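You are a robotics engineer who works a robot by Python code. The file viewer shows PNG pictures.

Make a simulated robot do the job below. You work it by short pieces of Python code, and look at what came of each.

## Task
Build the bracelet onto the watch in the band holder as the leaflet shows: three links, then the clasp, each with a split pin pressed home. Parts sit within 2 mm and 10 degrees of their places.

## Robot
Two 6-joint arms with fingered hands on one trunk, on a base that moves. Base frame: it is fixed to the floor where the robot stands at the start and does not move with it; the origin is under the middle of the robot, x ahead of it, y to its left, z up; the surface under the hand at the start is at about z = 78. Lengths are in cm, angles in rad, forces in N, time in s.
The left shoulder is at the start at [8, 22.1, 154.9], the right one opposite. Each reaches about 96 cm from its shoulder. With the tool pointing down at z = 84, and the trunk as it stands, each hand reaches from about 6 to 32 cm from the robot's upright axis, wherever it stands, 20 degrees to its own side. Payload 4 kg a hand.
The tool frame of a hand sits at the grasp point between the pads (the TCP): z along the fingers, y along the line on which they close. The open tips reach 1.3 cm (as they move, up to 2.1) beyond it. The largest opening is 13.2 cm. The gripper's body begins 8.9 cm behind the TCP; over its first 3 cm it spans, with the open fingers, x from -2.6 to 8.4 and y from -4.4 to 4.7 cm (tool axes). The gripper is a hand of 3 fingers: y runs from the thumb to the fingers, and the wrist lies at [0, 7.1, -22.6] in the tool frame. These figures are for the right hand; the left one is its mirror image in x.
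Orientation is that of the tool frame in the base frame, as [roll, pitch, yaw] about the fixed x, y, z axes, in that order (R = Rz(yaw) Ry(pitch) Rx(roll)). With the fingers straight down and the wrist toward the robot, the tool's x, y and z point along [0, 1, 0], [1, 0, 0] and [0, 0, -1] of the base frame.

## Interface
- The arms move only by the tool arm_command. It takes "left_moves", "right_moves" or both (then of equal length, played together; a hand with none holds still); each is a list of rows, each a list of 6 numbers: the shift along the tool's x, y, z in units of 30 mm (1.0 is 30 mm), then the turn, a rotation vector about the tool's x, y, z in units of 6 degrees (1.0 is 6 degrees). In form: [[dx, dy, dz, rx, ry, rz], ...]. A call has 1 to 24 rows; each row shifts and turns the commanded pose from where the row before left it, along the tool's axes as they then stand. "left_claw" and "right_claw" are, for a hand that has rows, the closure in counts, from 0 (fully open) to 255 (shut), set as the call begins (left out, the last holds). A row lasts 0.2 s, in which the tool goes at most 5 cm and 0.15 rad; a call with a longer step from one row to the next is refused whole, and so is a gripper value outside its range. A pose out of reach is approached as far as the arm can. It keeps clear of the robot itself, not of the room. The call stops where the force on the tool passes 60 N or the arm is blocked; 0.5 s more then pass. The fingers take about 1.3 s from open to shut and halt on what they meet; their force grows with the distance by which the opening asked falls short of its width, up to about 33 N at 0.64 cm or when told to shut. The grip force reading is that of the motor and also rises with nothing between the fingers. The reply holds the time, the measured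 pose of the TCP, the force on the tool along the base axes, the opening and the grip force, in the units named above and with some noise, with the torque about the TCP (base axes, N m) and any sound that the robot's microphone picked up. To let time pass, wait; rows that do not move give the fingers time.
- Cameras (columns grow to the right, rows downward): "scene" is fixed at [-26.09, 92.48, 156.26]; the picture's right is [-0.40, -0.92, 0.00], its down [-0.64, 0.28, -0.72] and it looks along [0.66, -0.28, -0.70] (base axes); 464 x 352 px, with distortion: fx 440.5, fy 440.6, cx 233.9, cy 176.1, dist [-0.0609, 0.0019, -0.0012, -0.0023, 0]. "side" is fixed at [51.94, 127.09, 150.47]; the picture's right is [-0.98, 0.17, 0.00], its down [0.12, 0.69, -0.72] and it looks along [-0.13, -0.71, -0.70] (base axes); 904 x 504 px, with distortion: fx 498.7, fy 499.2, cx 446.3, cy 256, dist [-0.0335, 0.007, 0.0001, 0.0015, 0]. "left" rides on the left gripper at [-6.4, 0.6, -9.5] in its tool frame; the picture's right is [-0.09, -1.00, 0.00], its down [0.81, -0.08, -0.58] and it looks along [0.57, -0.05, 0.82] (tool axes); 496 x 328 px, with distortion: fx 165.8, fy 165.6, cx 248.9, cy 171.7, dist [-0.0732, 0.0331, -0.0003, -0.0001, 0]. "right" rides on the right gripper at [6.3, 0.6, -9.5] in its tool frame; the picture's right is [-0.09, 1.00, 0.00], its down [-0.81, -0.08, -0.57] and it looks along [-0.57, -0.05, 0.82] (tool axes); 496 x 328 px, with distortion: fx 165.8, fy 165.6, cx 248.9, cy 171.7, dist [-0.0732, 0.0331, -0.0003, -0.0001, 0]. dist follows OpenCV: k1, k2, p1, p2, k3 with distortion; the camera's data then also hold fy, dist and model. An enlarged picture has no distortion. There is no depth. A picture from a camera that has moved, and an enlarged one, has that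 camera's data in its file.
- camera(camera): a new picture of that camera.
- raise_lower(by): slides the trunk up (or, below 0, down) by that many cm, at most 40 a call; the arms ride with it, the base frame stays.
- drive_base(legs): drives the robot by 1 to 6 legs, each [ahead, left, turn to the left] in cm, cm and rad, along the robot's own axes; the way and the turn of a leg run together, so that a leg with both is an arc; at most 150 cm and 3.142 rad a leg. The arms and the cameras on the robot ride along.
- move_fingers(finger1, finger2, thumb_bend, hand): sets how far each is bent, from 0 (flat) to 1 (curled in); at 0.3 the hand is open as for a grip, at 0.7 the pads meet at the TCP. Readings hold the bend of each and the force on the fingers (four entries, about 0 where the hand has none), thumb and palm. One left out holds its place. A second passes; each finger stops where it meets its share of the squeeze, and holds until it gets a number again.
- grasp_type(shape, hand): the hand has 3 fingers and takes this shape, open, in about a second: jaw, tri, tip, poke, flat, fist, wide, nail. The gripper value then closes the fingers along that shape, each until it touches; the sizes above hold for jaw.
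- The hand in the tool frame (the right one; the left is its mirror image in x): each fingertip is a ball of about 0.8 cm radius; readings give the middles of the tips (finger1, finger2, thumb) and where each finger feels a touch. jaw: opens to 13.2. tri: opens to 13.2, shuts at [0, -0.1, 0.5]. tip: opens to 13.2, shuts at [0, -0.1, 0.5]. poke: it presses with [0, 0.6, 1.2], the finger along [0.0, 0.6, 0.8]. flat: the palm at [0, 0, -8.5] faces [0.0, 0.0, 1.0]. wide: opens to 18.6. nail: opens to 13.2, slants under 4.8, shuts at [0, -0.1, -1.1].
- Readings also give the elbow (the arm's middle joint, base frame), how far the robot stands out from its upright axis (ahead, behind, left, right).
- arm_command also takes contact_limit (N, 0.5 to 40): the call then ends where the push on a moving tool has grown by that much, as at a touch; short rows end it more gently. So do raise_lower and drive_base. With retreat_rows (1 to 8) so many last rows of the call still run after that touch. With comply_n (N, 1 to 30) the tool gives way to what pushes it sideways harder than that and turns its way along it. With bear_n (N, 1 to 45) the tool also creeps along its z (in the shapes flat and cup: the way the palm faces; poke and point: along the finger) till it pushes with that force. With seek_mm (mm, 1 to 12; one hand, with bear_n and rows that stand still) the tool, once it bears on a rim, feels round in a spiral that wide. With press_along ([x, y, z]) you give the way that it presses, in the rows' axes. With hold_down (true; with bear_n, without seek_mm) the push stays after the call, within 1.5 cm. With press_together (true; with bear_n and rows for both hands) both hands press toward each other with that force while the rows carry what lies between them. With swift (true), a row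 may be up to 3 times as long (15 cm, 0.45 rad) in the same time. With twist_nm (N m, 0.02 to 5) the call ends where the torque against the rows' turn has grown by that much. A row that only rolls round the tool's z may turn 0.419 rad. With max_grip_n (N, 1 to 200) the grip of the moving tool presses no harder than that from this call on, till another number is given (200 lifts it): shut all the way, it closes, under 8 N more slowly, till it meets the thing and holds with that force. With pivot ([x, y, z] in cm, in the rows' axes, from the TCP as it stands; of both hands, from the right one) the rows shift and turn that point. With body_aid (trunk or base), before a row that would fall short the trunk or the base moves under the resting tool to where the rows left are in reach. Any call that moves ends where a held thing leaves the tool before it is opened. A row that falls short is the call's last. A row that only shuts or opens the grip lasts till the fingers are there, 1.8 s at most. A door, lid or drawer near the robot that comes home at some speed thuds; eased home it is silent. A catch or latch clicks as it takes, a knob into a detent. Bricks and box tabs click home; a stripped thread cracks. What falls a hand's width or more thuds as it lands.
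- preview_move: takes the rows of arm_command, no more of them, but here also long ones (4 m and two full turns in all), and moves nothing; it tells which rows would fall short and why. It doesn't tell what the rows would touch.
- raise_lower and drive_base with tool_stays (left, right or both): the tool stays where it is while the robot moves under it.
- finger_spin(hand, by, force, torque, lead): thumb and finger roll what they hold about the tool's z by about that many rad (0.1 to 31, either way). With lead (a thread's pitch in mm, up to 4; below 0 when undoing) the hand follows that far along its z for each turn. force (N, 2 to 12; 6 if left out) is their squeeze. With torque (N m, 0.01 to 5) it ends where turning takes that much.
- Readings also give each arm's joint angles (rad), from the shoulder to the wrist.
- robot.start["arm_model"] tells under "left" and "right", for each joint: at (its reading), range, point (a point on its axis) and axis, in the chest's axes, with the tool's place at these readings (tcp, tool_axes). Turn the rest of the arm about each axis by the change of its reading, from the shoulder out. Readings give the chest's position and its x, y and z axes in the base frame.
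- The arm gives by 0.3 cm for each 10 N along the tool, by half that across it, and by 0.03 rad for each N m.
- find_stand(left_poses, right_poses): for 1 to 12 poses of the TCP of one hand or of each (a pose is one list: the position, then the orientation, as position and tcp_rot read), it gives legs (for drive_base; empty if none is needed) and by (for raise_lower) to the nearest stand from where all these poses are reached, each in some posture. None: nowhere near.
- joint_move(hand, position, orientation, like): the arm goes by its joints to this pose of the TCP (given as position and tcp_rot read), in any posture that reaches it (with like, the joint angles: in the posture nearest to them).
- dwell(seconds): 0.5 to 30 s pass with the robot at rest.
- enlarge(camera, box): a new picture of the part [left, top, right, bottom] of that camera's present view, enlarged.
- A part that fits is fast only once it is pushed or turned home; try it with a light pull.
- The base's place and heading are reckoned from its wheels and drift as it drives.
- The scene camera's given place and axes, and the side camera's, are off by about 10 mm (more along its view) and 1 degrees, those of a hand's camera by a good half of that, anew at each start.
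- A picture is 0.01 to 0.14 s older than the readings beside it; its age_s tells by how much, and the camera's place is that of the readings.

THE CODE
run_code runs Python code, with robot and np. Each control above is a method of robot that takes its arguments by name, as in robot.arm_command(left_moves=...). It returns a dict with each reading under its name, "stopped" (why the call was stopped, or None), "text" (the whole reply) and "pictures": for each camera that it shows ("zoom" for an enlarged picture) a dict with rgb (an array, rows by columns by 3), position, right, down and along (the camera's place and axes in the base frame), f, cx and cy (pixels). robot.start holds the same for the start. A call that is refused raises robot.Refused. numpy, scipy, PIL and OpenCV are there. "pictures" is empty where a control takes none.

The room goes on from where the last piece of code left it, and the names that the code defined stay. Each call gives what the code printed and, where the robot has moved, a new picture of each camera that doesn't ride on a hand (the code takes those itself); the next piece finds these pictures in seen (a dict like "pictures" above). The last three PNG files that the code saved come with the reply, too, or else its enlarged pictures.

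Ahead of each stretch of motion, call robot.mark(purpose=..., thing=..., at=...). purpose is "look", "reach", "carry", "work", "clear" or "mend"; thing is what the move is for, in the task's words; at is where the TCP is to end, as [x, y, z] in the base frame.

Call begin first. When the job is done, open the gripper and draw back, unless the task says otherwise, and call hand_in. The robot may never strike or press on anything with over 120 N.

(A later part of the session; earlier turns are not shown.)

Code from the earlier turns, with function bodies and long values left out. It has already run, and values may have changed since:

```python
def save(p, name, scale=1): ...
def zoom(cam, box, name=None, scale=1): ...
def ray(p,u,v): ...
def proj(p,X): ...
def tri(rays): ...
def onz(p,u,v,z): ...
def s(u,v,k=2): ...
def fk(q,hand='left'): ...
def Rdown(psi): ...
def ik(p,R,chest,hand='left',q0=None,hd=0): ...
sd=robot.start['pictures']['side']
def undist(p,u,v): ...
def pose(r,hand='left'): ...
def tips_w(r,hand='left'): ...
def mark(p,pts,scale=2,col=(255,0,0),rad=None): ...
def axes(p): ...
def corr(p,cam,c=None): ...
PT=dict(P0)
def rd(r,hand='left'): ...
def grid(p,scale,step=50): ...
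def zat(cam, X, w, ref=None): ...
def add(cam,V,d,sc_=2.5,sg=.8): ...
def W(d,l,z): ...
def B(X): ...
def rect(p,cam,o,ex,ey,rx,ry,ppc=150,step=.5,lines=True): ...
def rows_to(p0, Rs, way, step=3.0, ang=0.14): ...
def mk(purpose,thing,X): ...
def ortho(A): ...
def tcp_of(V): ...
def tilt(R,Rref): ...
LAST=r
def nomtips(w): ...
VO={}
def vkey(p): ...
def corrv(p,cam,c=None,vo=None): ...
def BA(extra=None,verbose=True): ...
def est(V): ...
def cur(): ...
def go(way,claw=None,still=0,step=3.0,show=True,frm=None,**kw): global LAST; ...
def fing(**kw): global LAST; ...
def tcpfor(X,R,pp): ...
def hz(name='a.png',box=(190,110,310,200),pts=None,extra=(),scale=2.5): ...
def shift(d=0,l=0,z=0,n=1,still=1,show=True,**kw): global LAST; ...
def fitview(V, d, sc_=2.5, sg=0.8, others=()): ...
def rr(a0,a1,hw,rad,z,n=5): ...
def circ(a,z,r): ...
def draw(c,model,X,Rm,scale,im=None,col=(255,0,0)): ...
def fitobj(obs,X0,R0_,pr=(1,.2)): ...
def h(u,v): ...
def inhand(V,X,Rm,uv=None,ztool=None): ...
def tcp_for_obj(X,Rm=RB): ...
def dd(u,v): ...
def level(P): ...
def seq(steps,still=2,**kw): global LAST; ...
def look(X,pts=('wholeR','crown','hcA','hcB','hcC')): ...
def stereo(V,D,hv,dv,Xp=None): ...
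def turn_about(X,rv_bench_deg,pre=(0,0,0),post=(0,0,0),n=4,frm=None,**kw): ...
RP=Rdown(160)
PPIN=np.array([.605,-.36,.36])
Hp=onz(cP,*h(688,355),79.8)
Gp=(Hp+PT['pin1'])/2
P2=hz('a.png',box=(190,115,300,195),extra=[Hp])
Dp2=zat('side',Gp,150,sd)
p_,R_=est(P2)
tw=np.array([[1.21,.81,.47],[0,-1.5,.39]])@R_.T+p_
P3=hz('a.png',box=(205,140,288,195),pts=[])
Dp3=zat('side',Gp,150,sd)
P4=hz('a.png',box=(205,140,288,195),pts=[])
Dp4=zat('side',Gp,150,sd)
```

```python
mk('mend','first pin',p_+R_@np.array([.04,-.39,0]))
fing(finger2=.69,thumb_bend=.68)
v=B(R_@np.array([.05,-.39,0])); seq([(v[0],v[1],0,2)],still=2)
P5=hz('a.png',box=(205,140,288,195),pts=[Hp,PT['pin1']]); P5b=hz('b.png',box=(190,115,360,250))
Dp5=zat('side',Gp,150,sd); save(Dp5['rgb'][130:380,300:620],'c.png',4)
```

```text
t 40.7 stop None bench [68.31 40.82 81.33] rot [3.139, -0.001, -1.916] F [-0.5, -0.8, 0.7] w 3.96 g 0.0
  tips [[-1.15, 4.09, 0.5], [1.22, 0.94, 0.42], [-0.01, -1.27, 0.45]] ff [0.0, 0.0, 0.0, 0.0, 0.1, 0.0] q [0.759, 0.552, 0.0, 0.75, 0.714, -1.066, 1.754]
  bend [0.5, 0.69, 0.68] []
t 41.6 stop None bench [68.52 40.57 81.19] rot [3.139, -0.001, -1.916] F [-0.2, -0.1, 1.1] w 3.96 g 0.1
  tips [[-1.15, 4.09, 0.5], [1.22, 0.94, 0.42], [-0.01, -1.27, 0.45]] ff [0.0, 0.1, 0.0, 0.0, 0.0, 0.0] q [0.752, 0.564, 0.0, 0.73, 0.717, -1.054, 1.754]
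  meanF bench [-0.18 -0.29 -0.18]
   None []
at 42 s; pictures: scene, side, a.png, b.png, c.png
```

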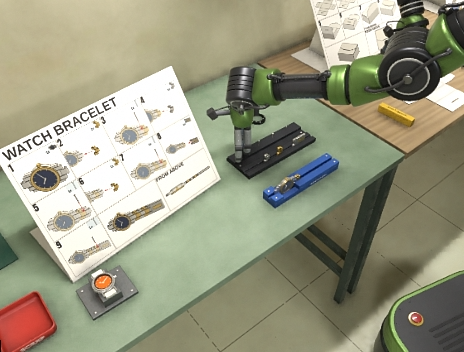

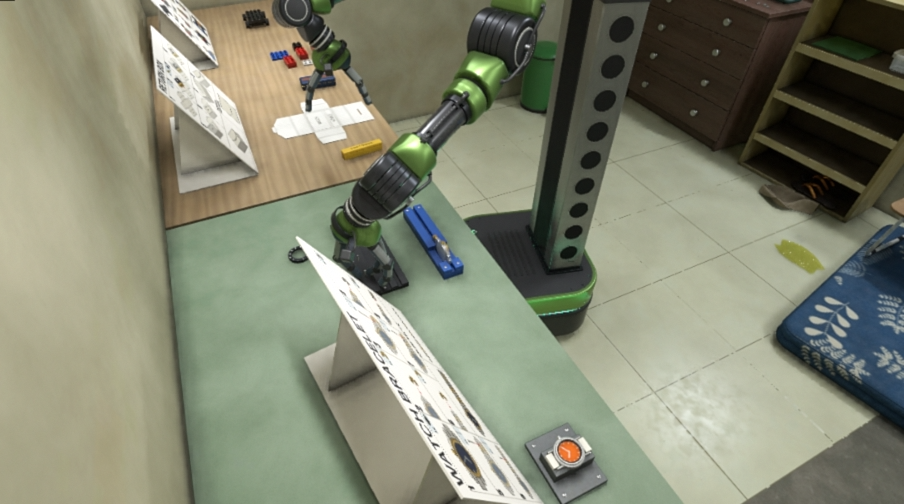

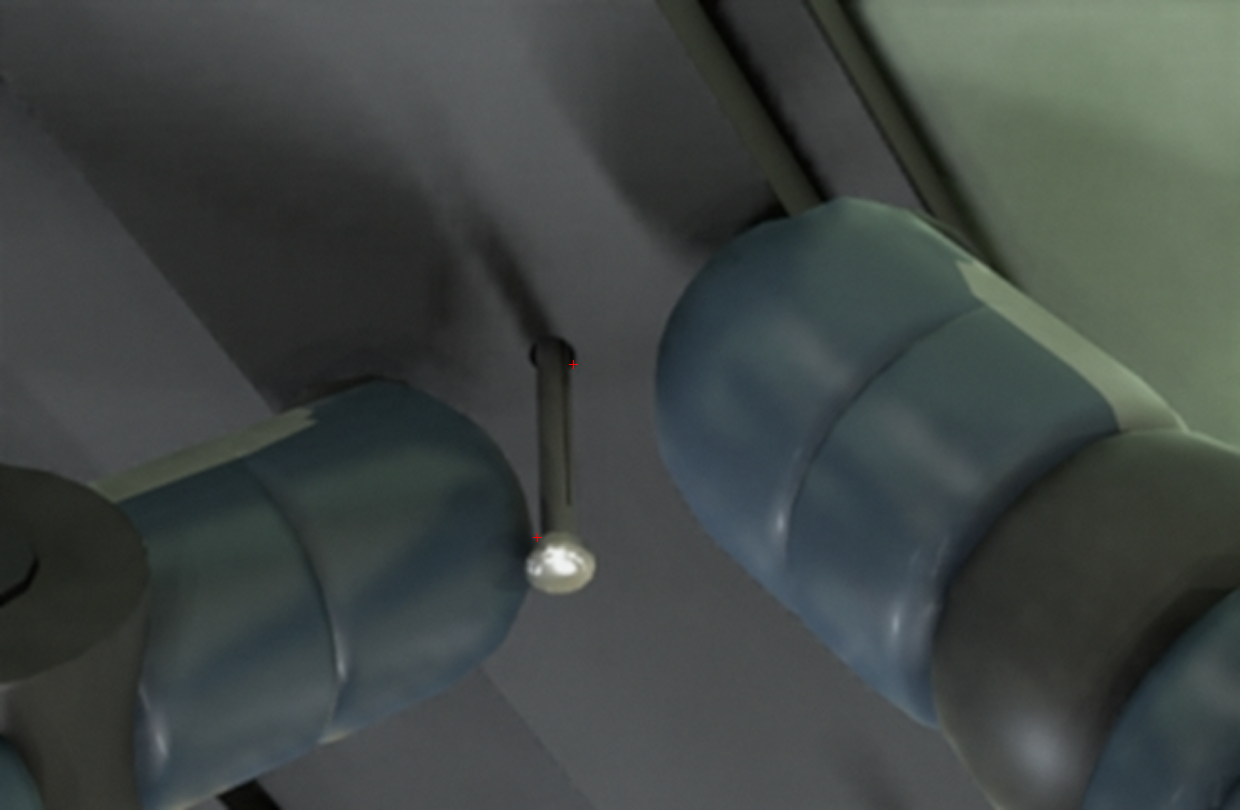

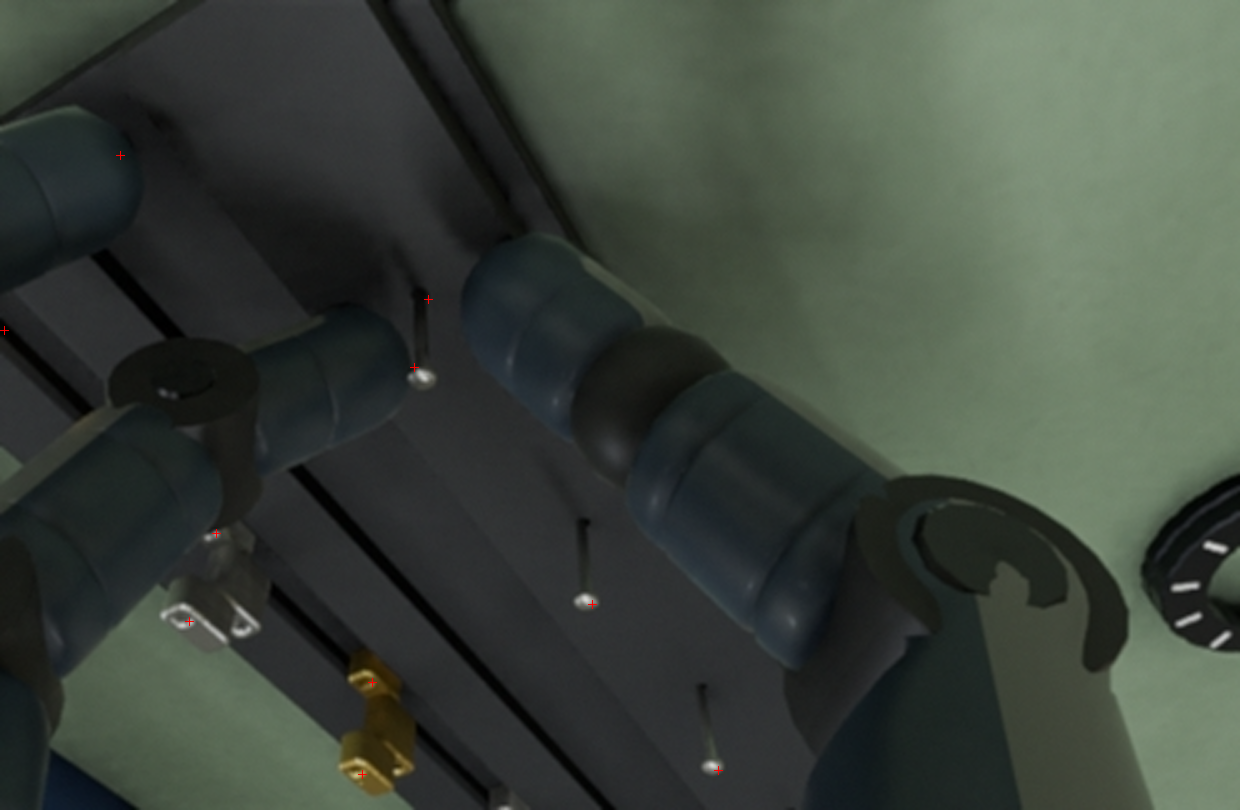

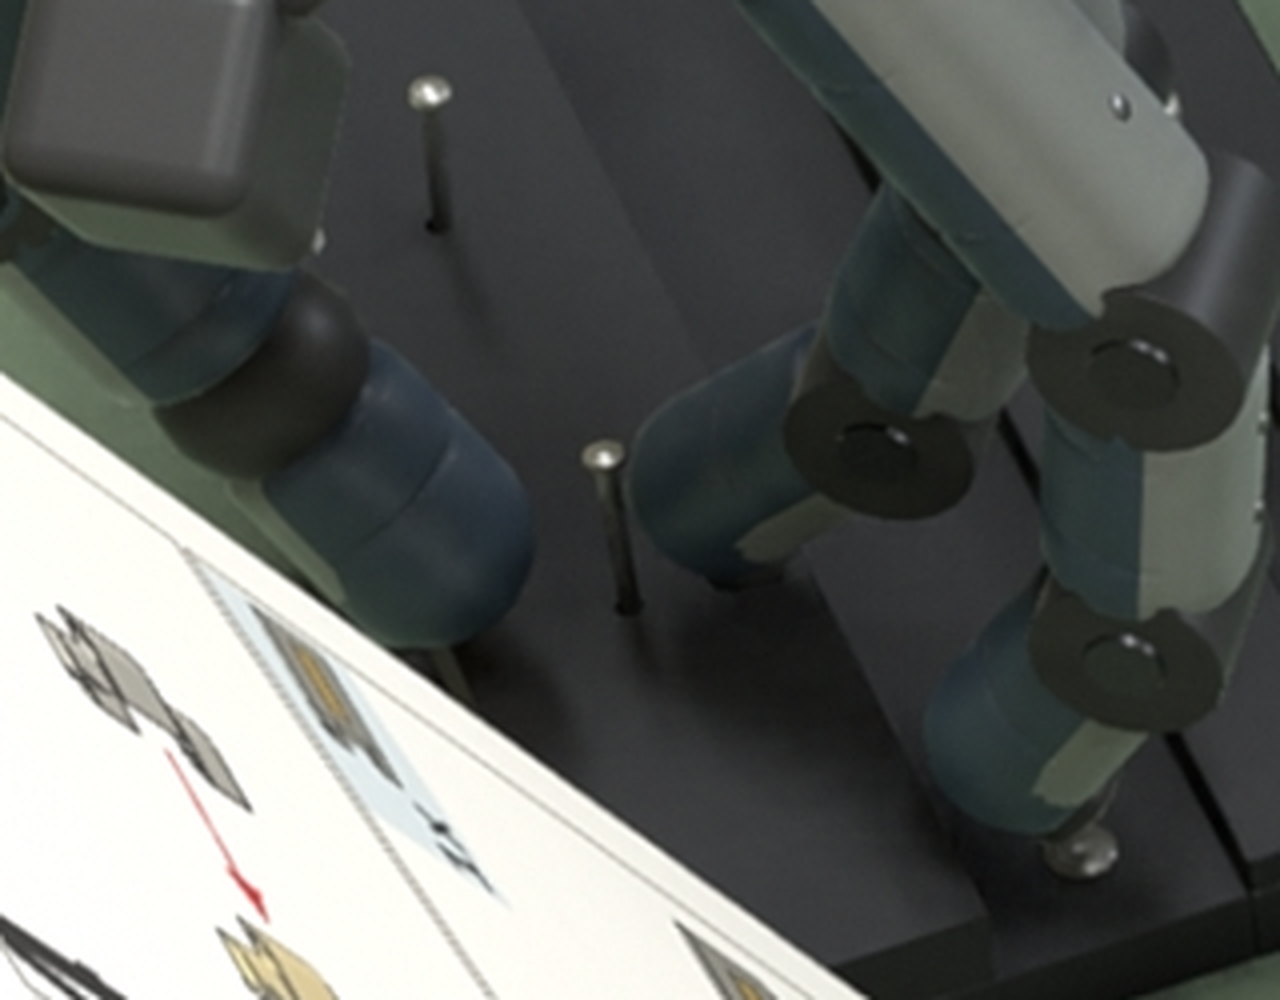

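```python
fitview(P5,{'pin1h':(553,357)},others=[(P5b,{'pin2':(586,601),'pin3':(712,766),'L2hole':(180,618),'L3hole':(355,773),'L3low':(367,683)})])
p_,R_=est(P5); c5=corrv(P5,'left'); d5=corr(Dp5,'side')
def T_(X): return (R_.T@(X-p_)).round(3)
hd,e=tri([ray(c5,*h(560,567)),ray(d5,*dd(603,456))]); print('head stereo',B(hd).round(2),e,T_(hd))
hd=onz(c5,*h(560,567),81.29); print('head',B(hd).round(2),T_(hd),'side',T_(onz(d5,*dd(603,456),81.29)),'hole',T_(Hp))
tw=np.array([[1.2,.975,.47],[0,-1.24,.39]])@R_.T+p_
save(mark(c5,list(tw)+[tw.mean(0)],2.5,rad=.86),'a.png')
save(mark(d5,list(tw)+[tw.mean(0)],4,rad=.86)[520:1520,1200:2480],'c.png')
# earlier states in the tool frame
p2,R2=est(P2)
for V,D,a,b in ((P3,Dp3,(638,553),(610,461)),(P4,Dp4,(682,598),(591,434))):
    c=corrv(V,'left',vo=VO[vkey(P2)]); X,e=tri([ray(c,*h(*a)),ray(corr(D,'side'),*dd(*b))]); print((R2.T@(X-p2)).round(2),(R2.T@(onz(c,*h(*a),81.29)-p2)).round(2))
```

```text
view off [ 0.052 -0.08   0.003] res [-0.  -0.1 -0.3  0.3  0.   0.8  0.7  0.6  0.4 -0.4 -0.3 -1. ]
head stereo [68.   39.85 81.25] [0.006682670665110434, 0.0066826706651009656] [0.915 0.013 0.029]
head [68.01 39.87 81.29] [ 0.893  0.016 -0.009] side [ 0.87   0.028 -0.009] hole [0.654 0.128 1.481]
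[ 0.78 -0.36 -0.  ] [ 0.82 -0.36  0.04]
[ 1.02 -0.59 -0.01] [ 1.06 -0.6   0.04]
at 42 s; pictures: a.png, c.png
```

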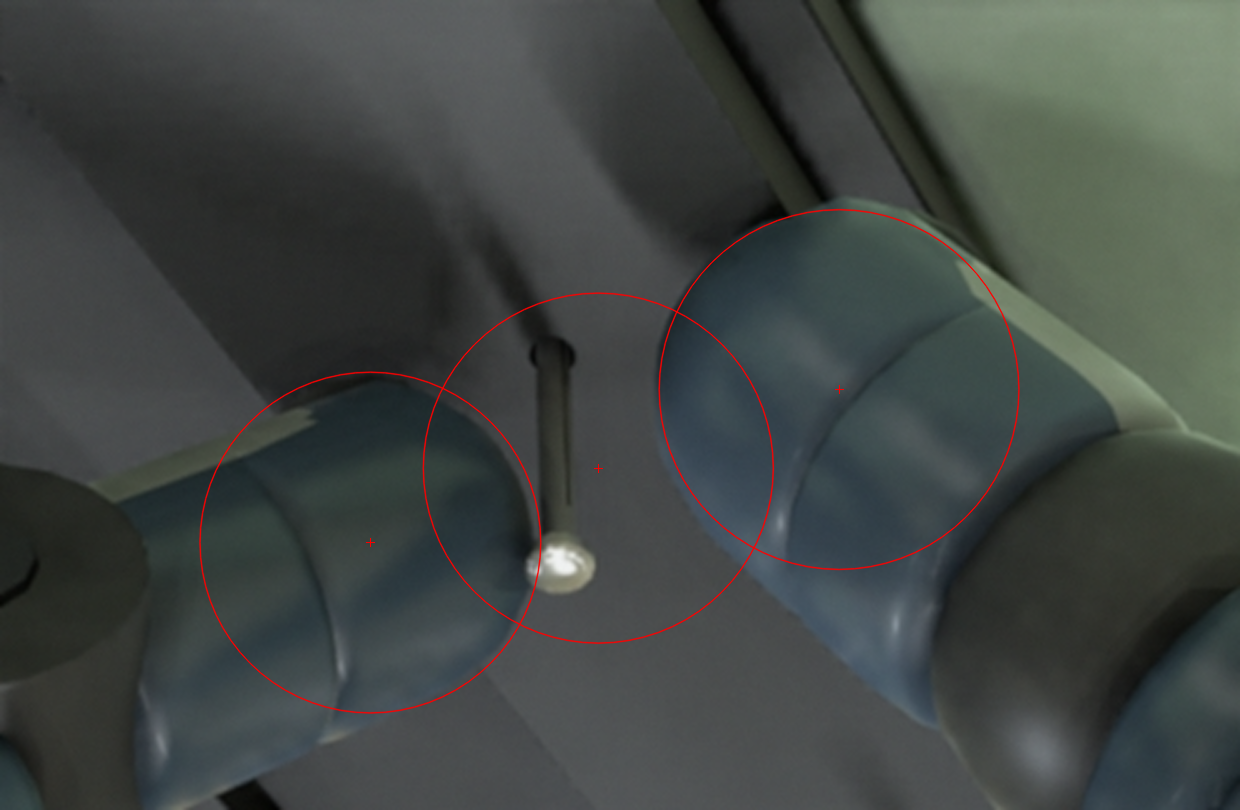

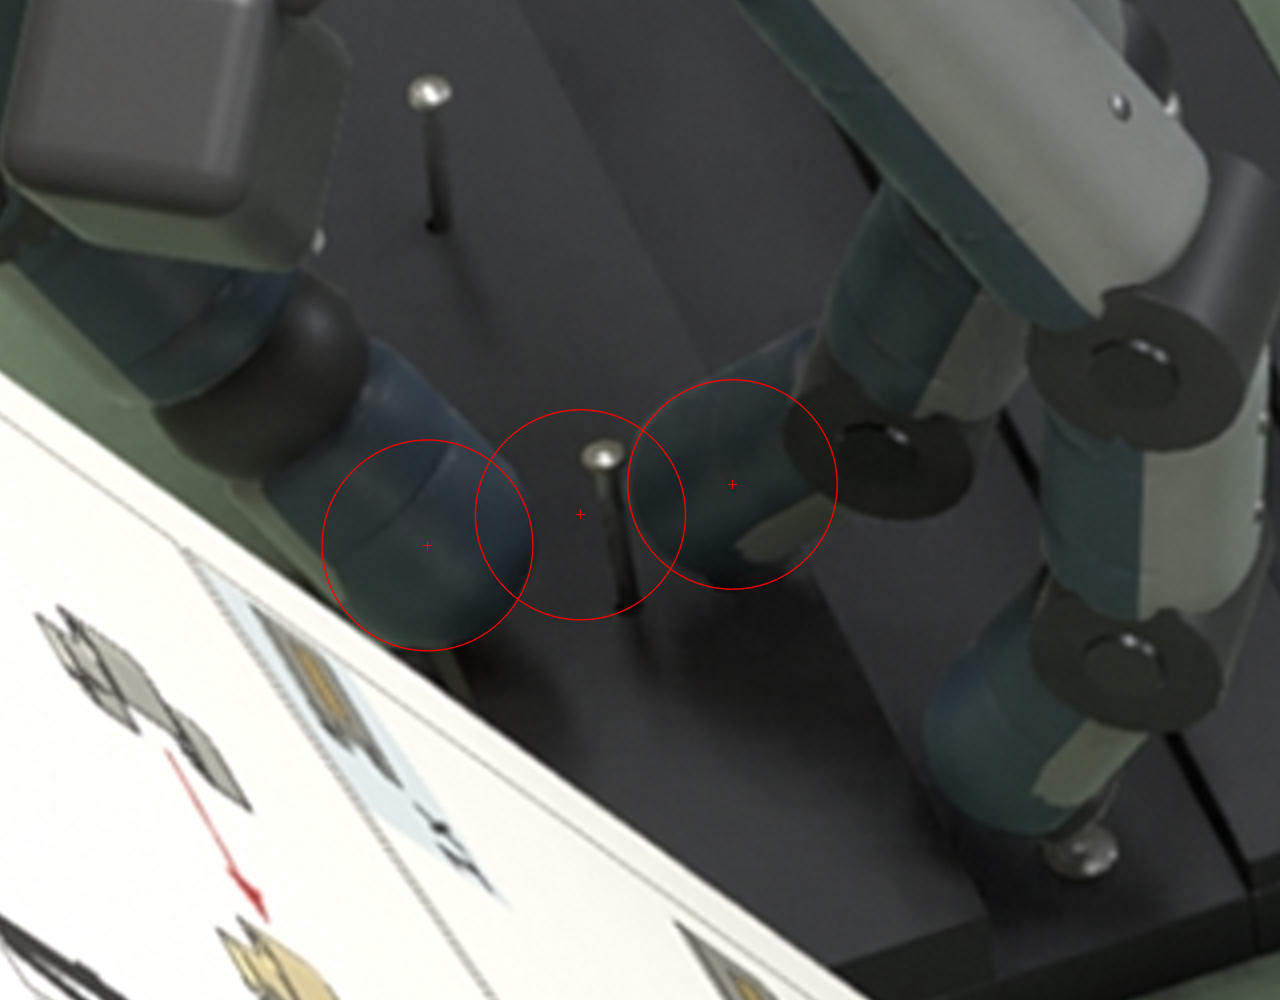

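```python
def tshift(v,n=1,still=2,**kw):
    global LAST
    LAST=robot.arm_command(left_moves=[[float(x)/3/n for x in v]+[0.,0.,0.]]*n+[[0.]*6]*still,**kw); rd(LAST)
    if 'left_mean force' in LAST: print('  meanF bench',B(LAST['left_mean force']).round(2))
def pinlook(X,tips=None):
    V=zoom('left',(205,140,288,195)); D=zat('side',X,150,sd)
    p,R=tcp_of(V); tw=[] if tips is None else [p+R@np.array(t) for t in tips]
    save(mark(corr(V,'left'),tw,2.5),'a.png'); save(D['rgb'][130:380,300:620],'c.png',4); return V,D
tshift([.25,.17,0],n=2)
P6,Dp6=pinlook(Gp,[(.6,-.135,.42),(.6,-.135,0),(.6,-.135,1.48)])
```

```text
t 42.5 stop None bench [68.24 40.4  81.29] rot [3.139, -0.002, -1.916] F [-0.2, -0.8, -0.7] w 3.96 g 0.1
  tips [[-1.15, 4.09, 0.5], [1.22, 0.94, 0.42], [-0.01, -1.27, 0.45]] ff [0.0, 0.0, 0.1, 0.1, 0.1, 0.0] q [0.752, 0.546, 0.0, 0.761, 0.712, -1.066, 1.765]
  meanF bench [-0.03  0.01  0.07]
at 43 s; pictures: scene, side, a.png, c.png
```

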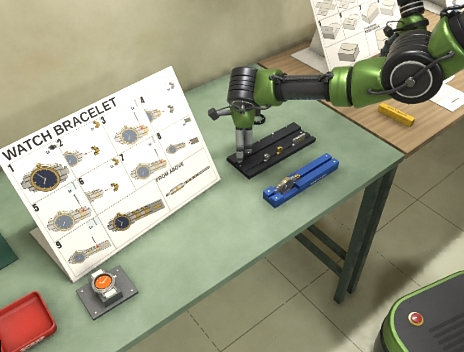

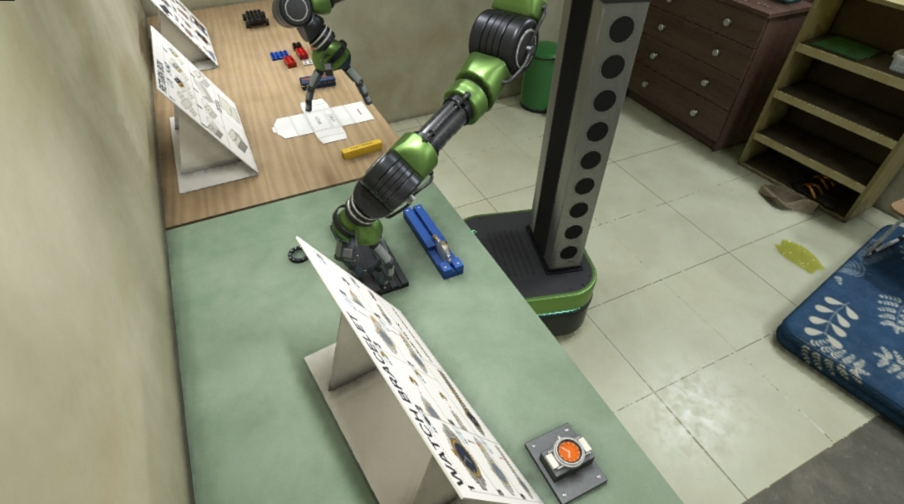

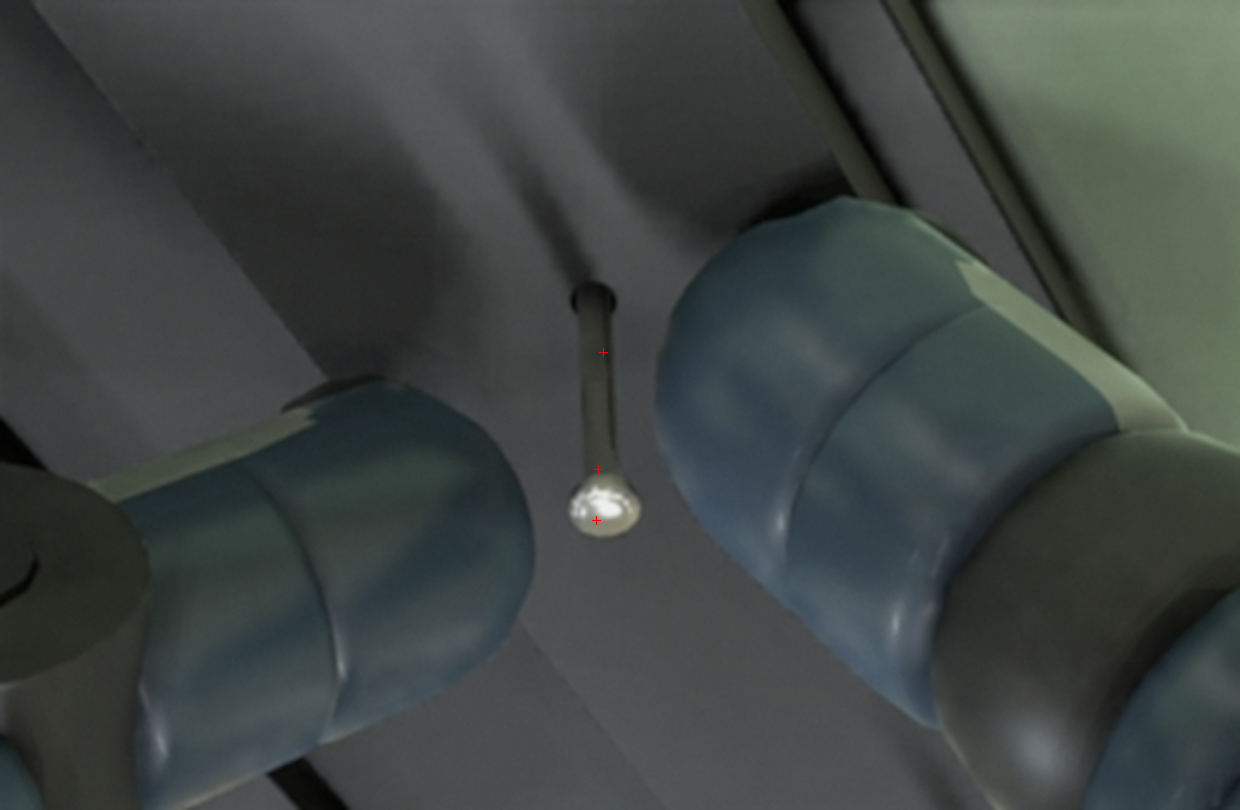

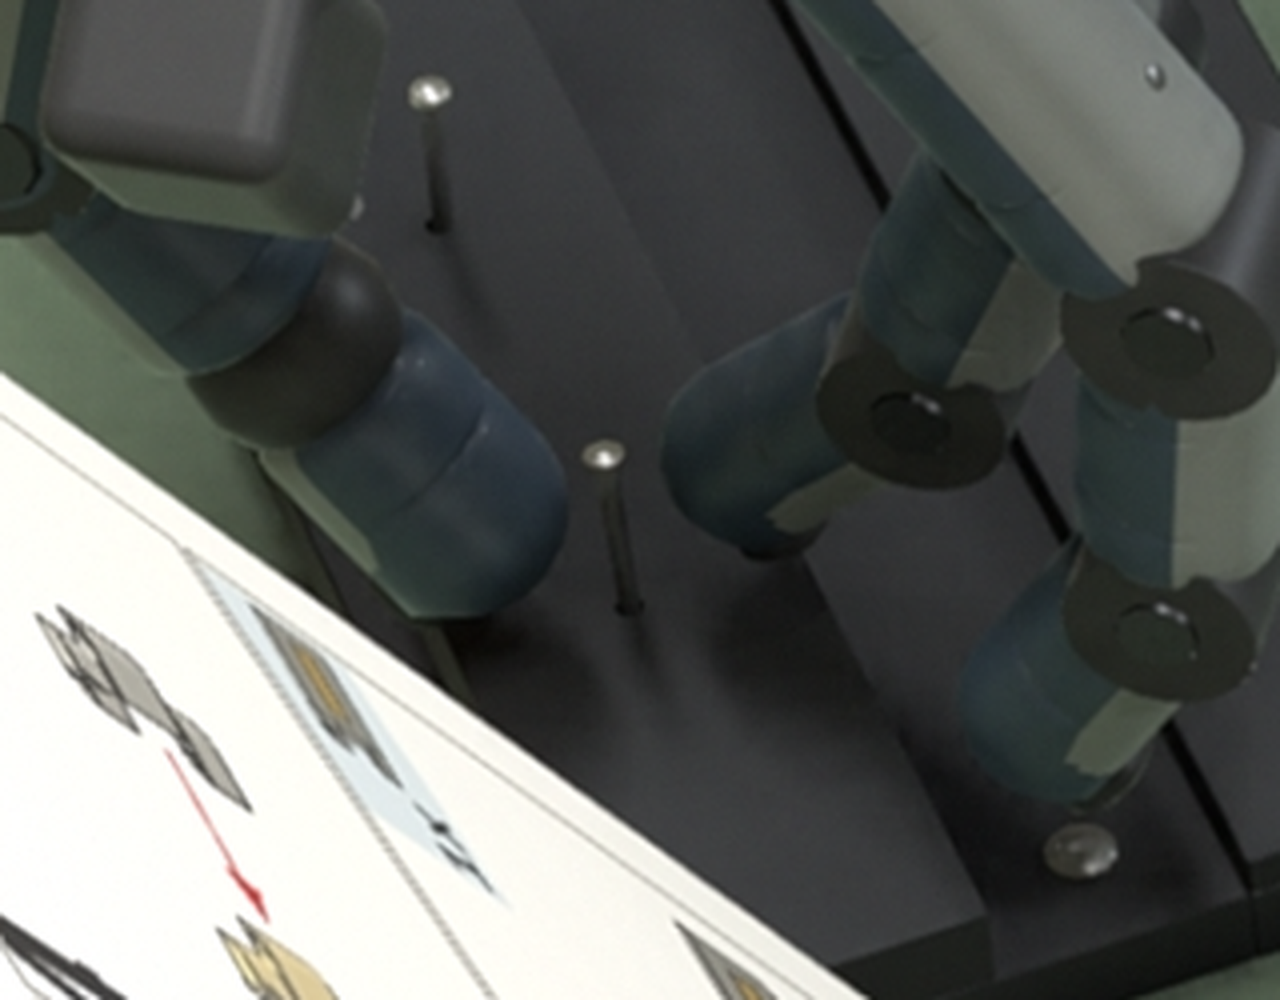

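```python
tshift([-.085,-.02,0],n=1)
P7,Dp7=pinlook(Gp,[(.6,-.135,.42),(.6,-.135,0),(.6,-.135,1.48)])
P7b=hz('b.png',box=(190,115,360,250))
```

```text
t 43.4 stop None bench [68.23 40.52 81.36] rot [3.139, -0.001, -1.916] F [1.1, 0.4, -0.8] w 3.96 g 0.0
  tips [[-1.15, 4.09, 0.5], [1.22, 0.94, 0.42], [-0.01, -1.27, 0.45]] ff [0.1, 0.0, 0.1, 0.0, 0.0, 0.0] q [0.752, 0.555, 0.0, 0.747, 0.714, -1.061, 1.758]
  meanF bench [ 0.41  0.24 -0.02]
at 43 s; pictures: scene, side, a.png, c.png, b.png
```

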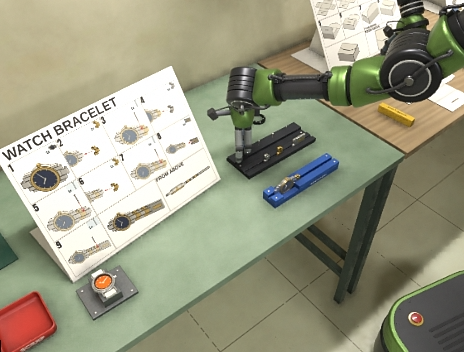

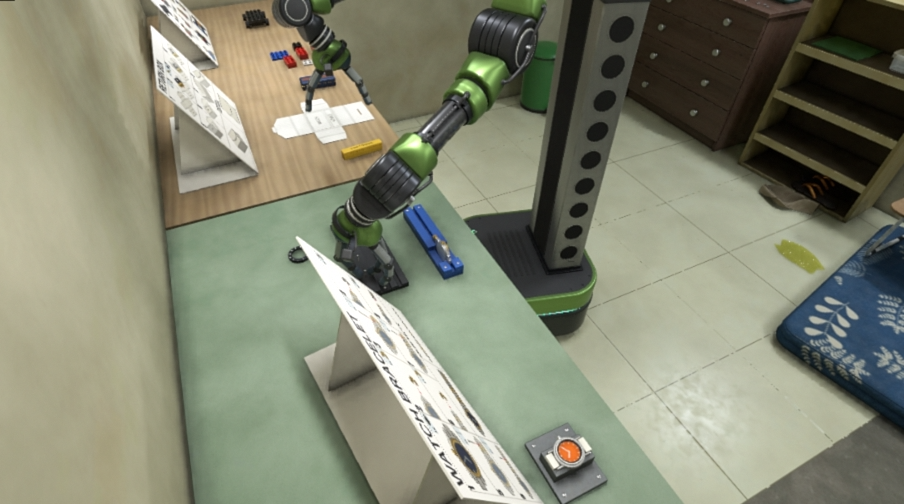

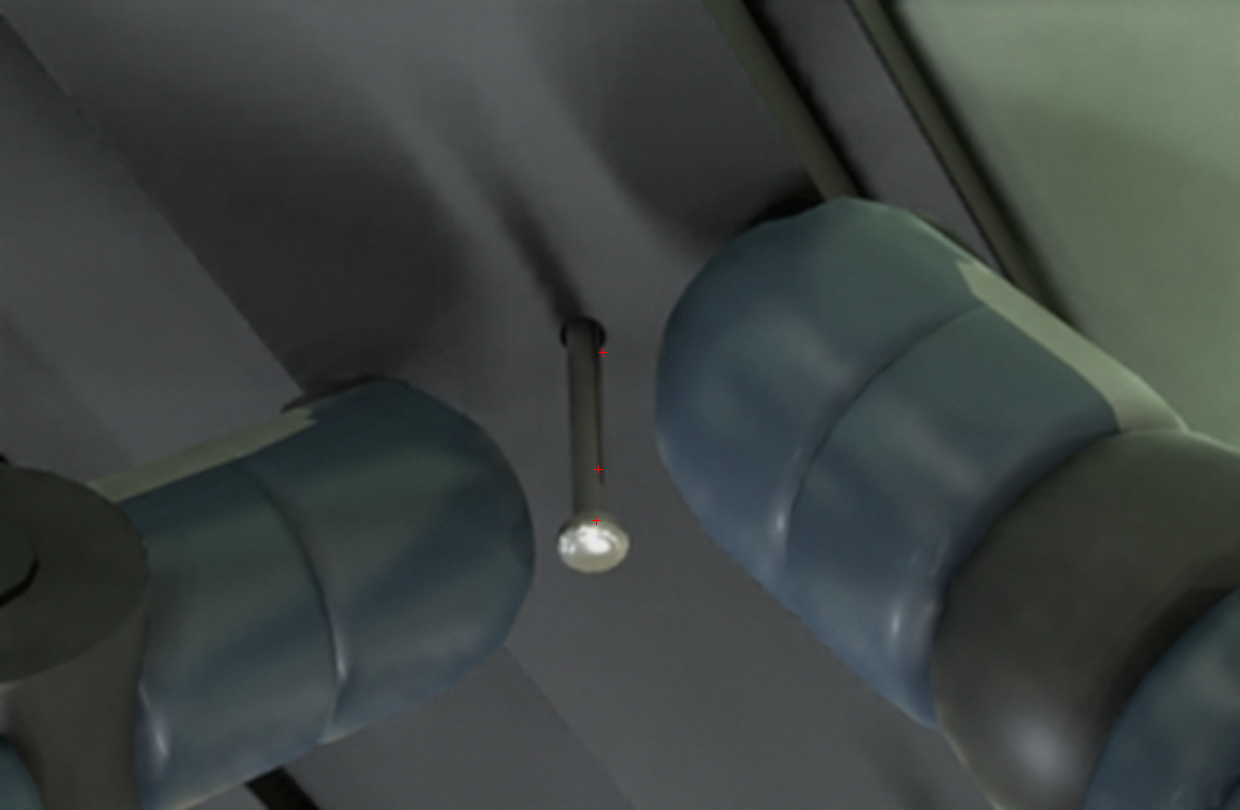

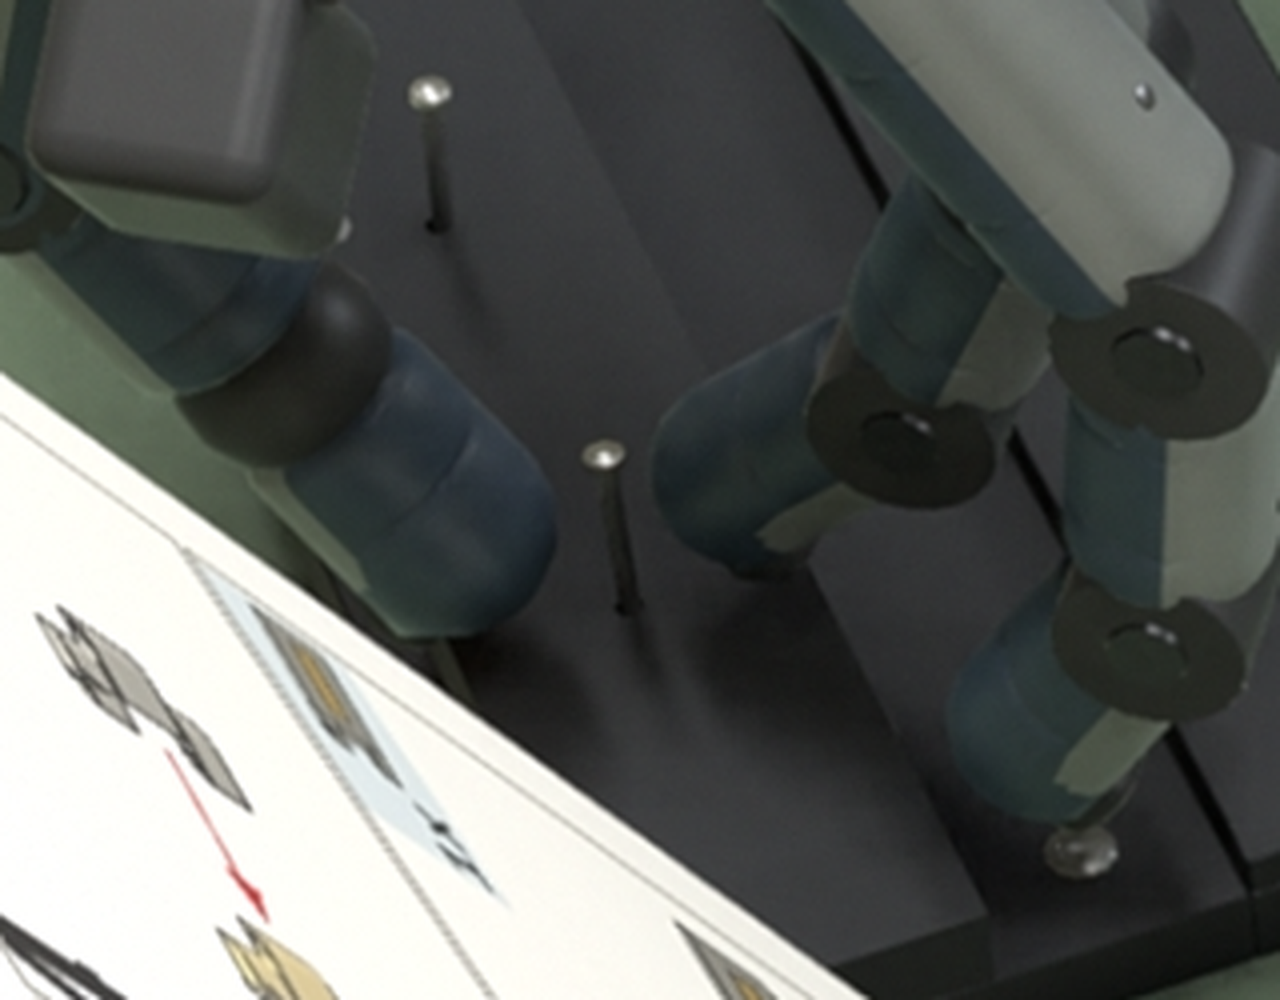

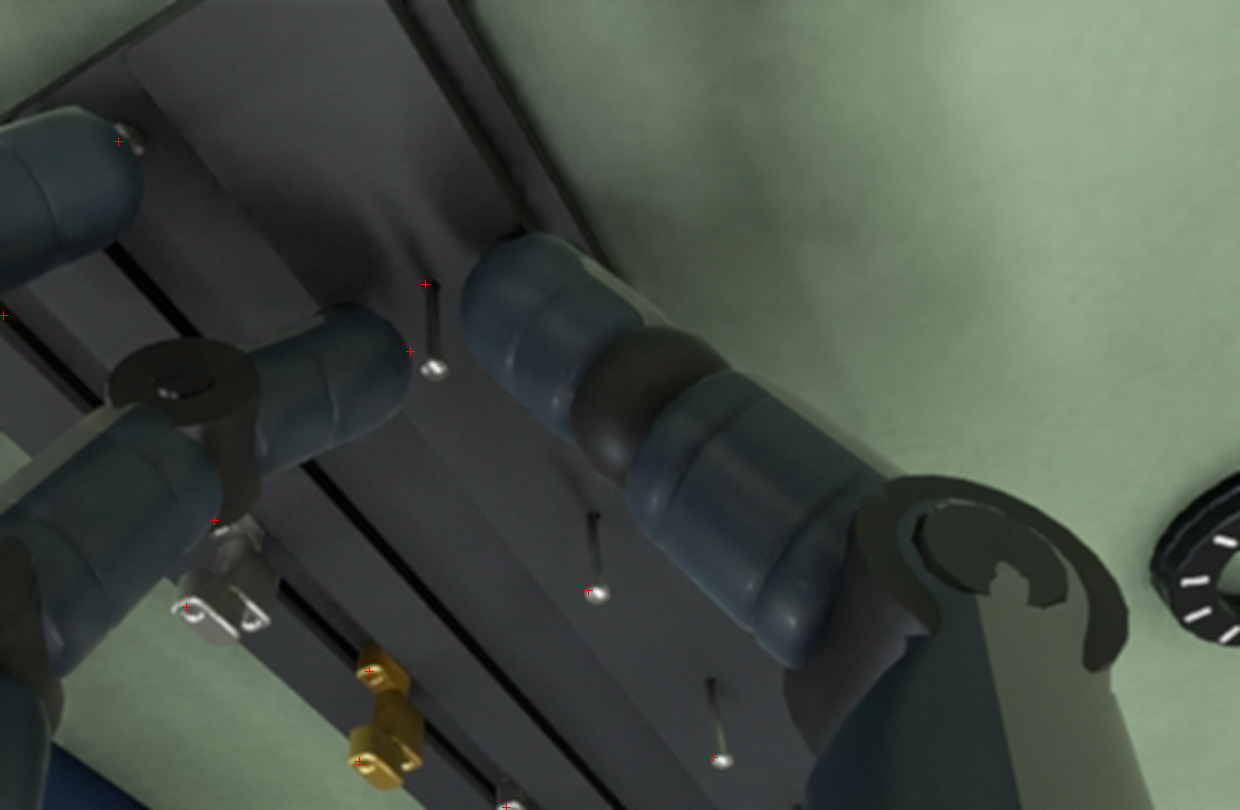

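```python
tshift([.02,.005,0],n=1)
P8,Dp8=pinlook(Gp,[(.6,-.135,.42),(.6,-.135,0),(.6,-.135,1.48)])
```

```text
t 44.0 stop None bench [68.24 40.51 81.36] rot [3.139, -0.001, -1.916] F [0.1, 0.5, -0.5] w 3.96 g 0.0
  tips [[-1.15, 4.09, 0.5], [1.22, 0.94, 0.42], [-0.01, -1.27, 0.45]] ff [0.1, 0.0, 0.0, 0.1, 0.0, 0.0] q [0.752, 0.555, 0.0, 0.747, 0.714, -1.061, 1.758]
  meanF bench [-0.2   0.13  0.08]
at 44 s; pictures: scene, side, a.png, c.png
```

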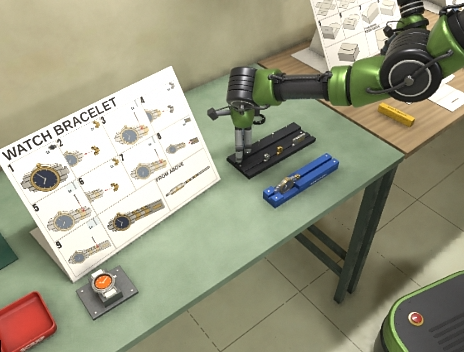

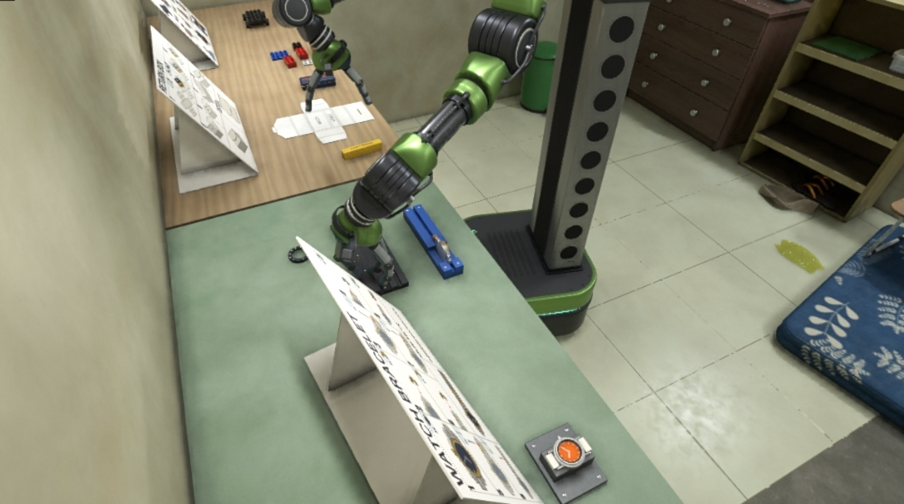

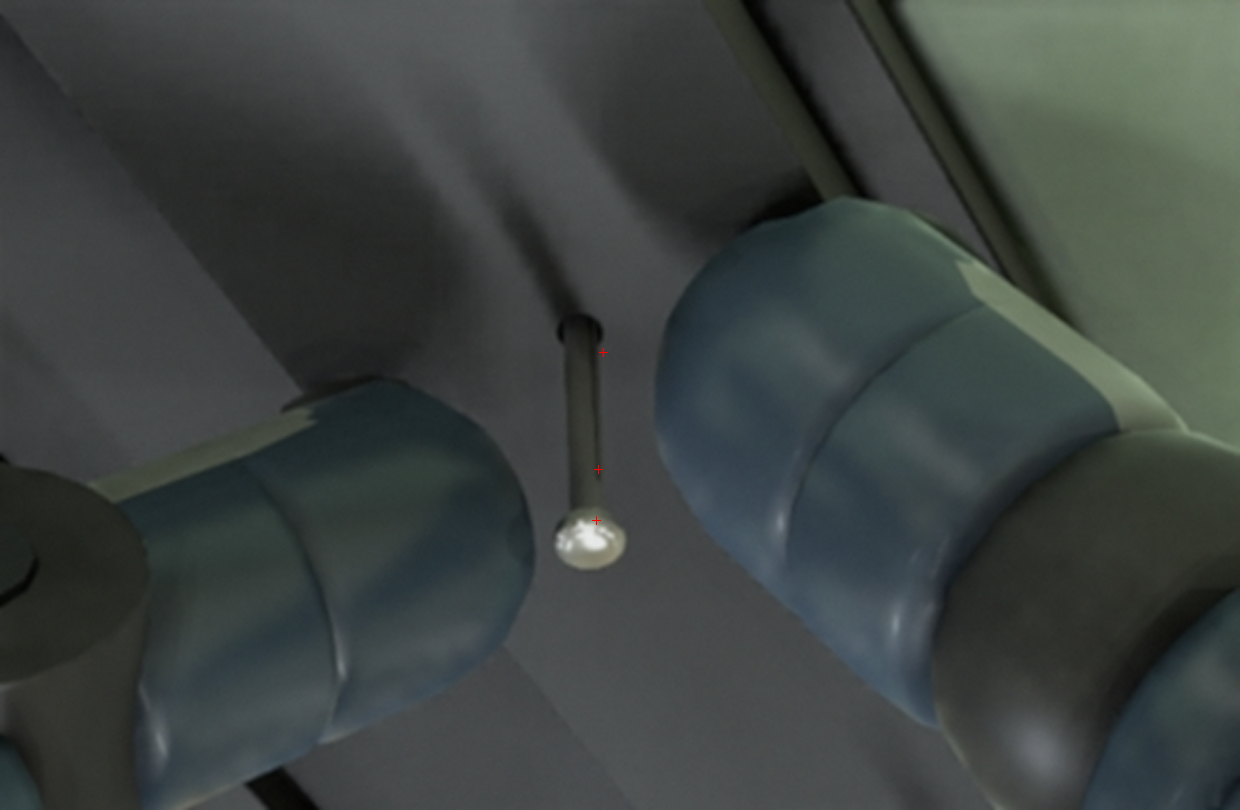

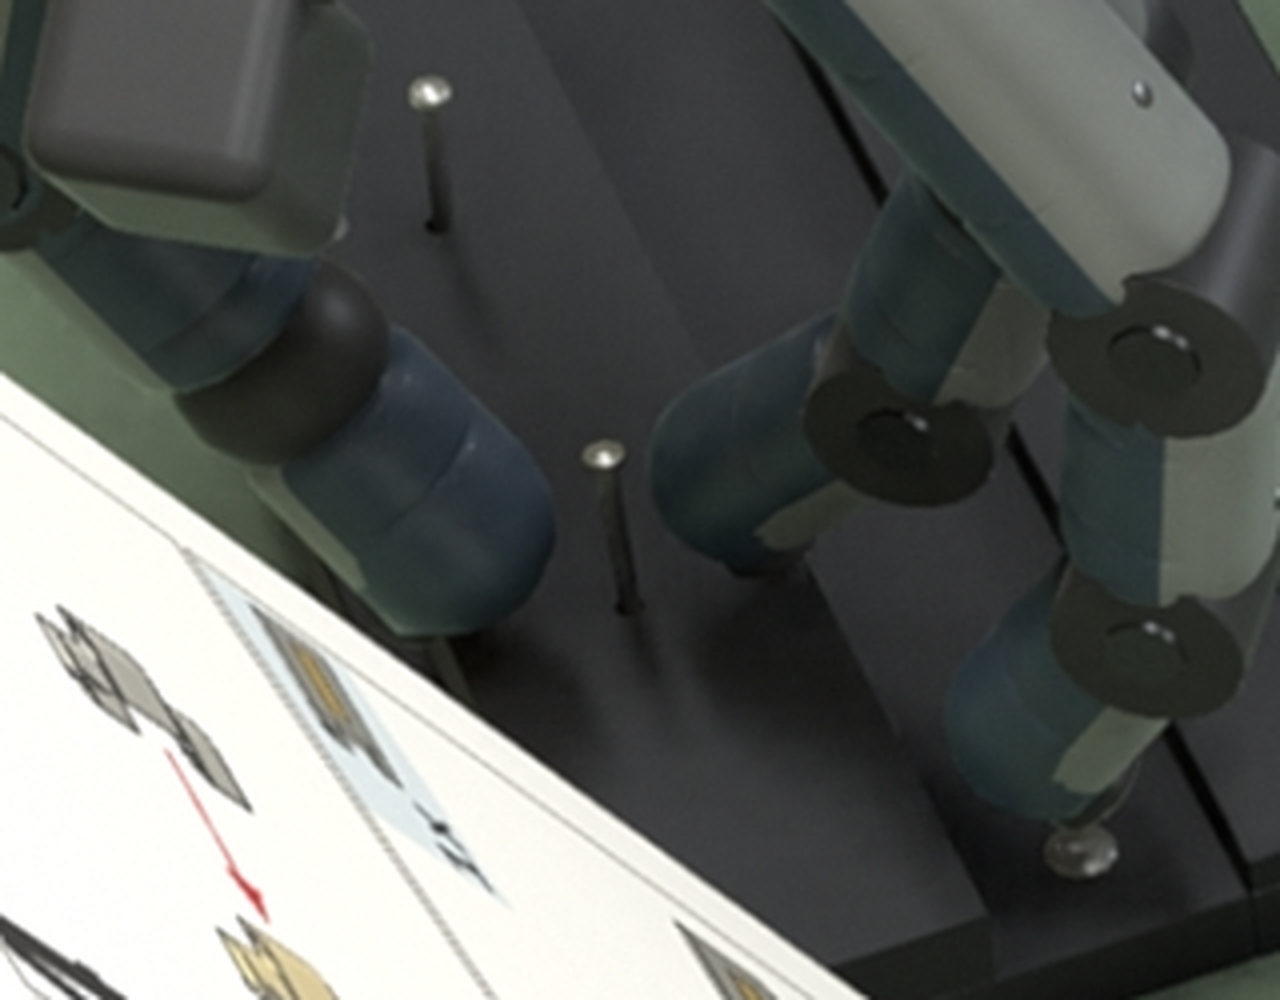

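```python
tshift([.045,.02,0],n=1)
P9,Dp9=pinlook(Gp,[(.6,-.135,.42),(.6,-.135,0),(.6,-.135,1.48)])
```

```text
t 44.7 stop None bench [68.33 40.57 81.24] rot [3.139, -0.001, -1.916] F [0.7, -0.8, 0.2] w 3.96 g 0.2
  tips [[-1.15, 4.09, 0.5], [1.22, 0.94, 0.42], [-0.01, -1.27, 0.45]] ff [0.0, 0.0, 0.0, 0.0, 0.0, 0.0] q [0.754, 0.55, 0.0, 0.752, 0.714, -1.063, 1.759]
  meanF bench [ 0.05 -0.5  -0.31]
at 45 s; pictures: scene, side, a.png, c.png
```

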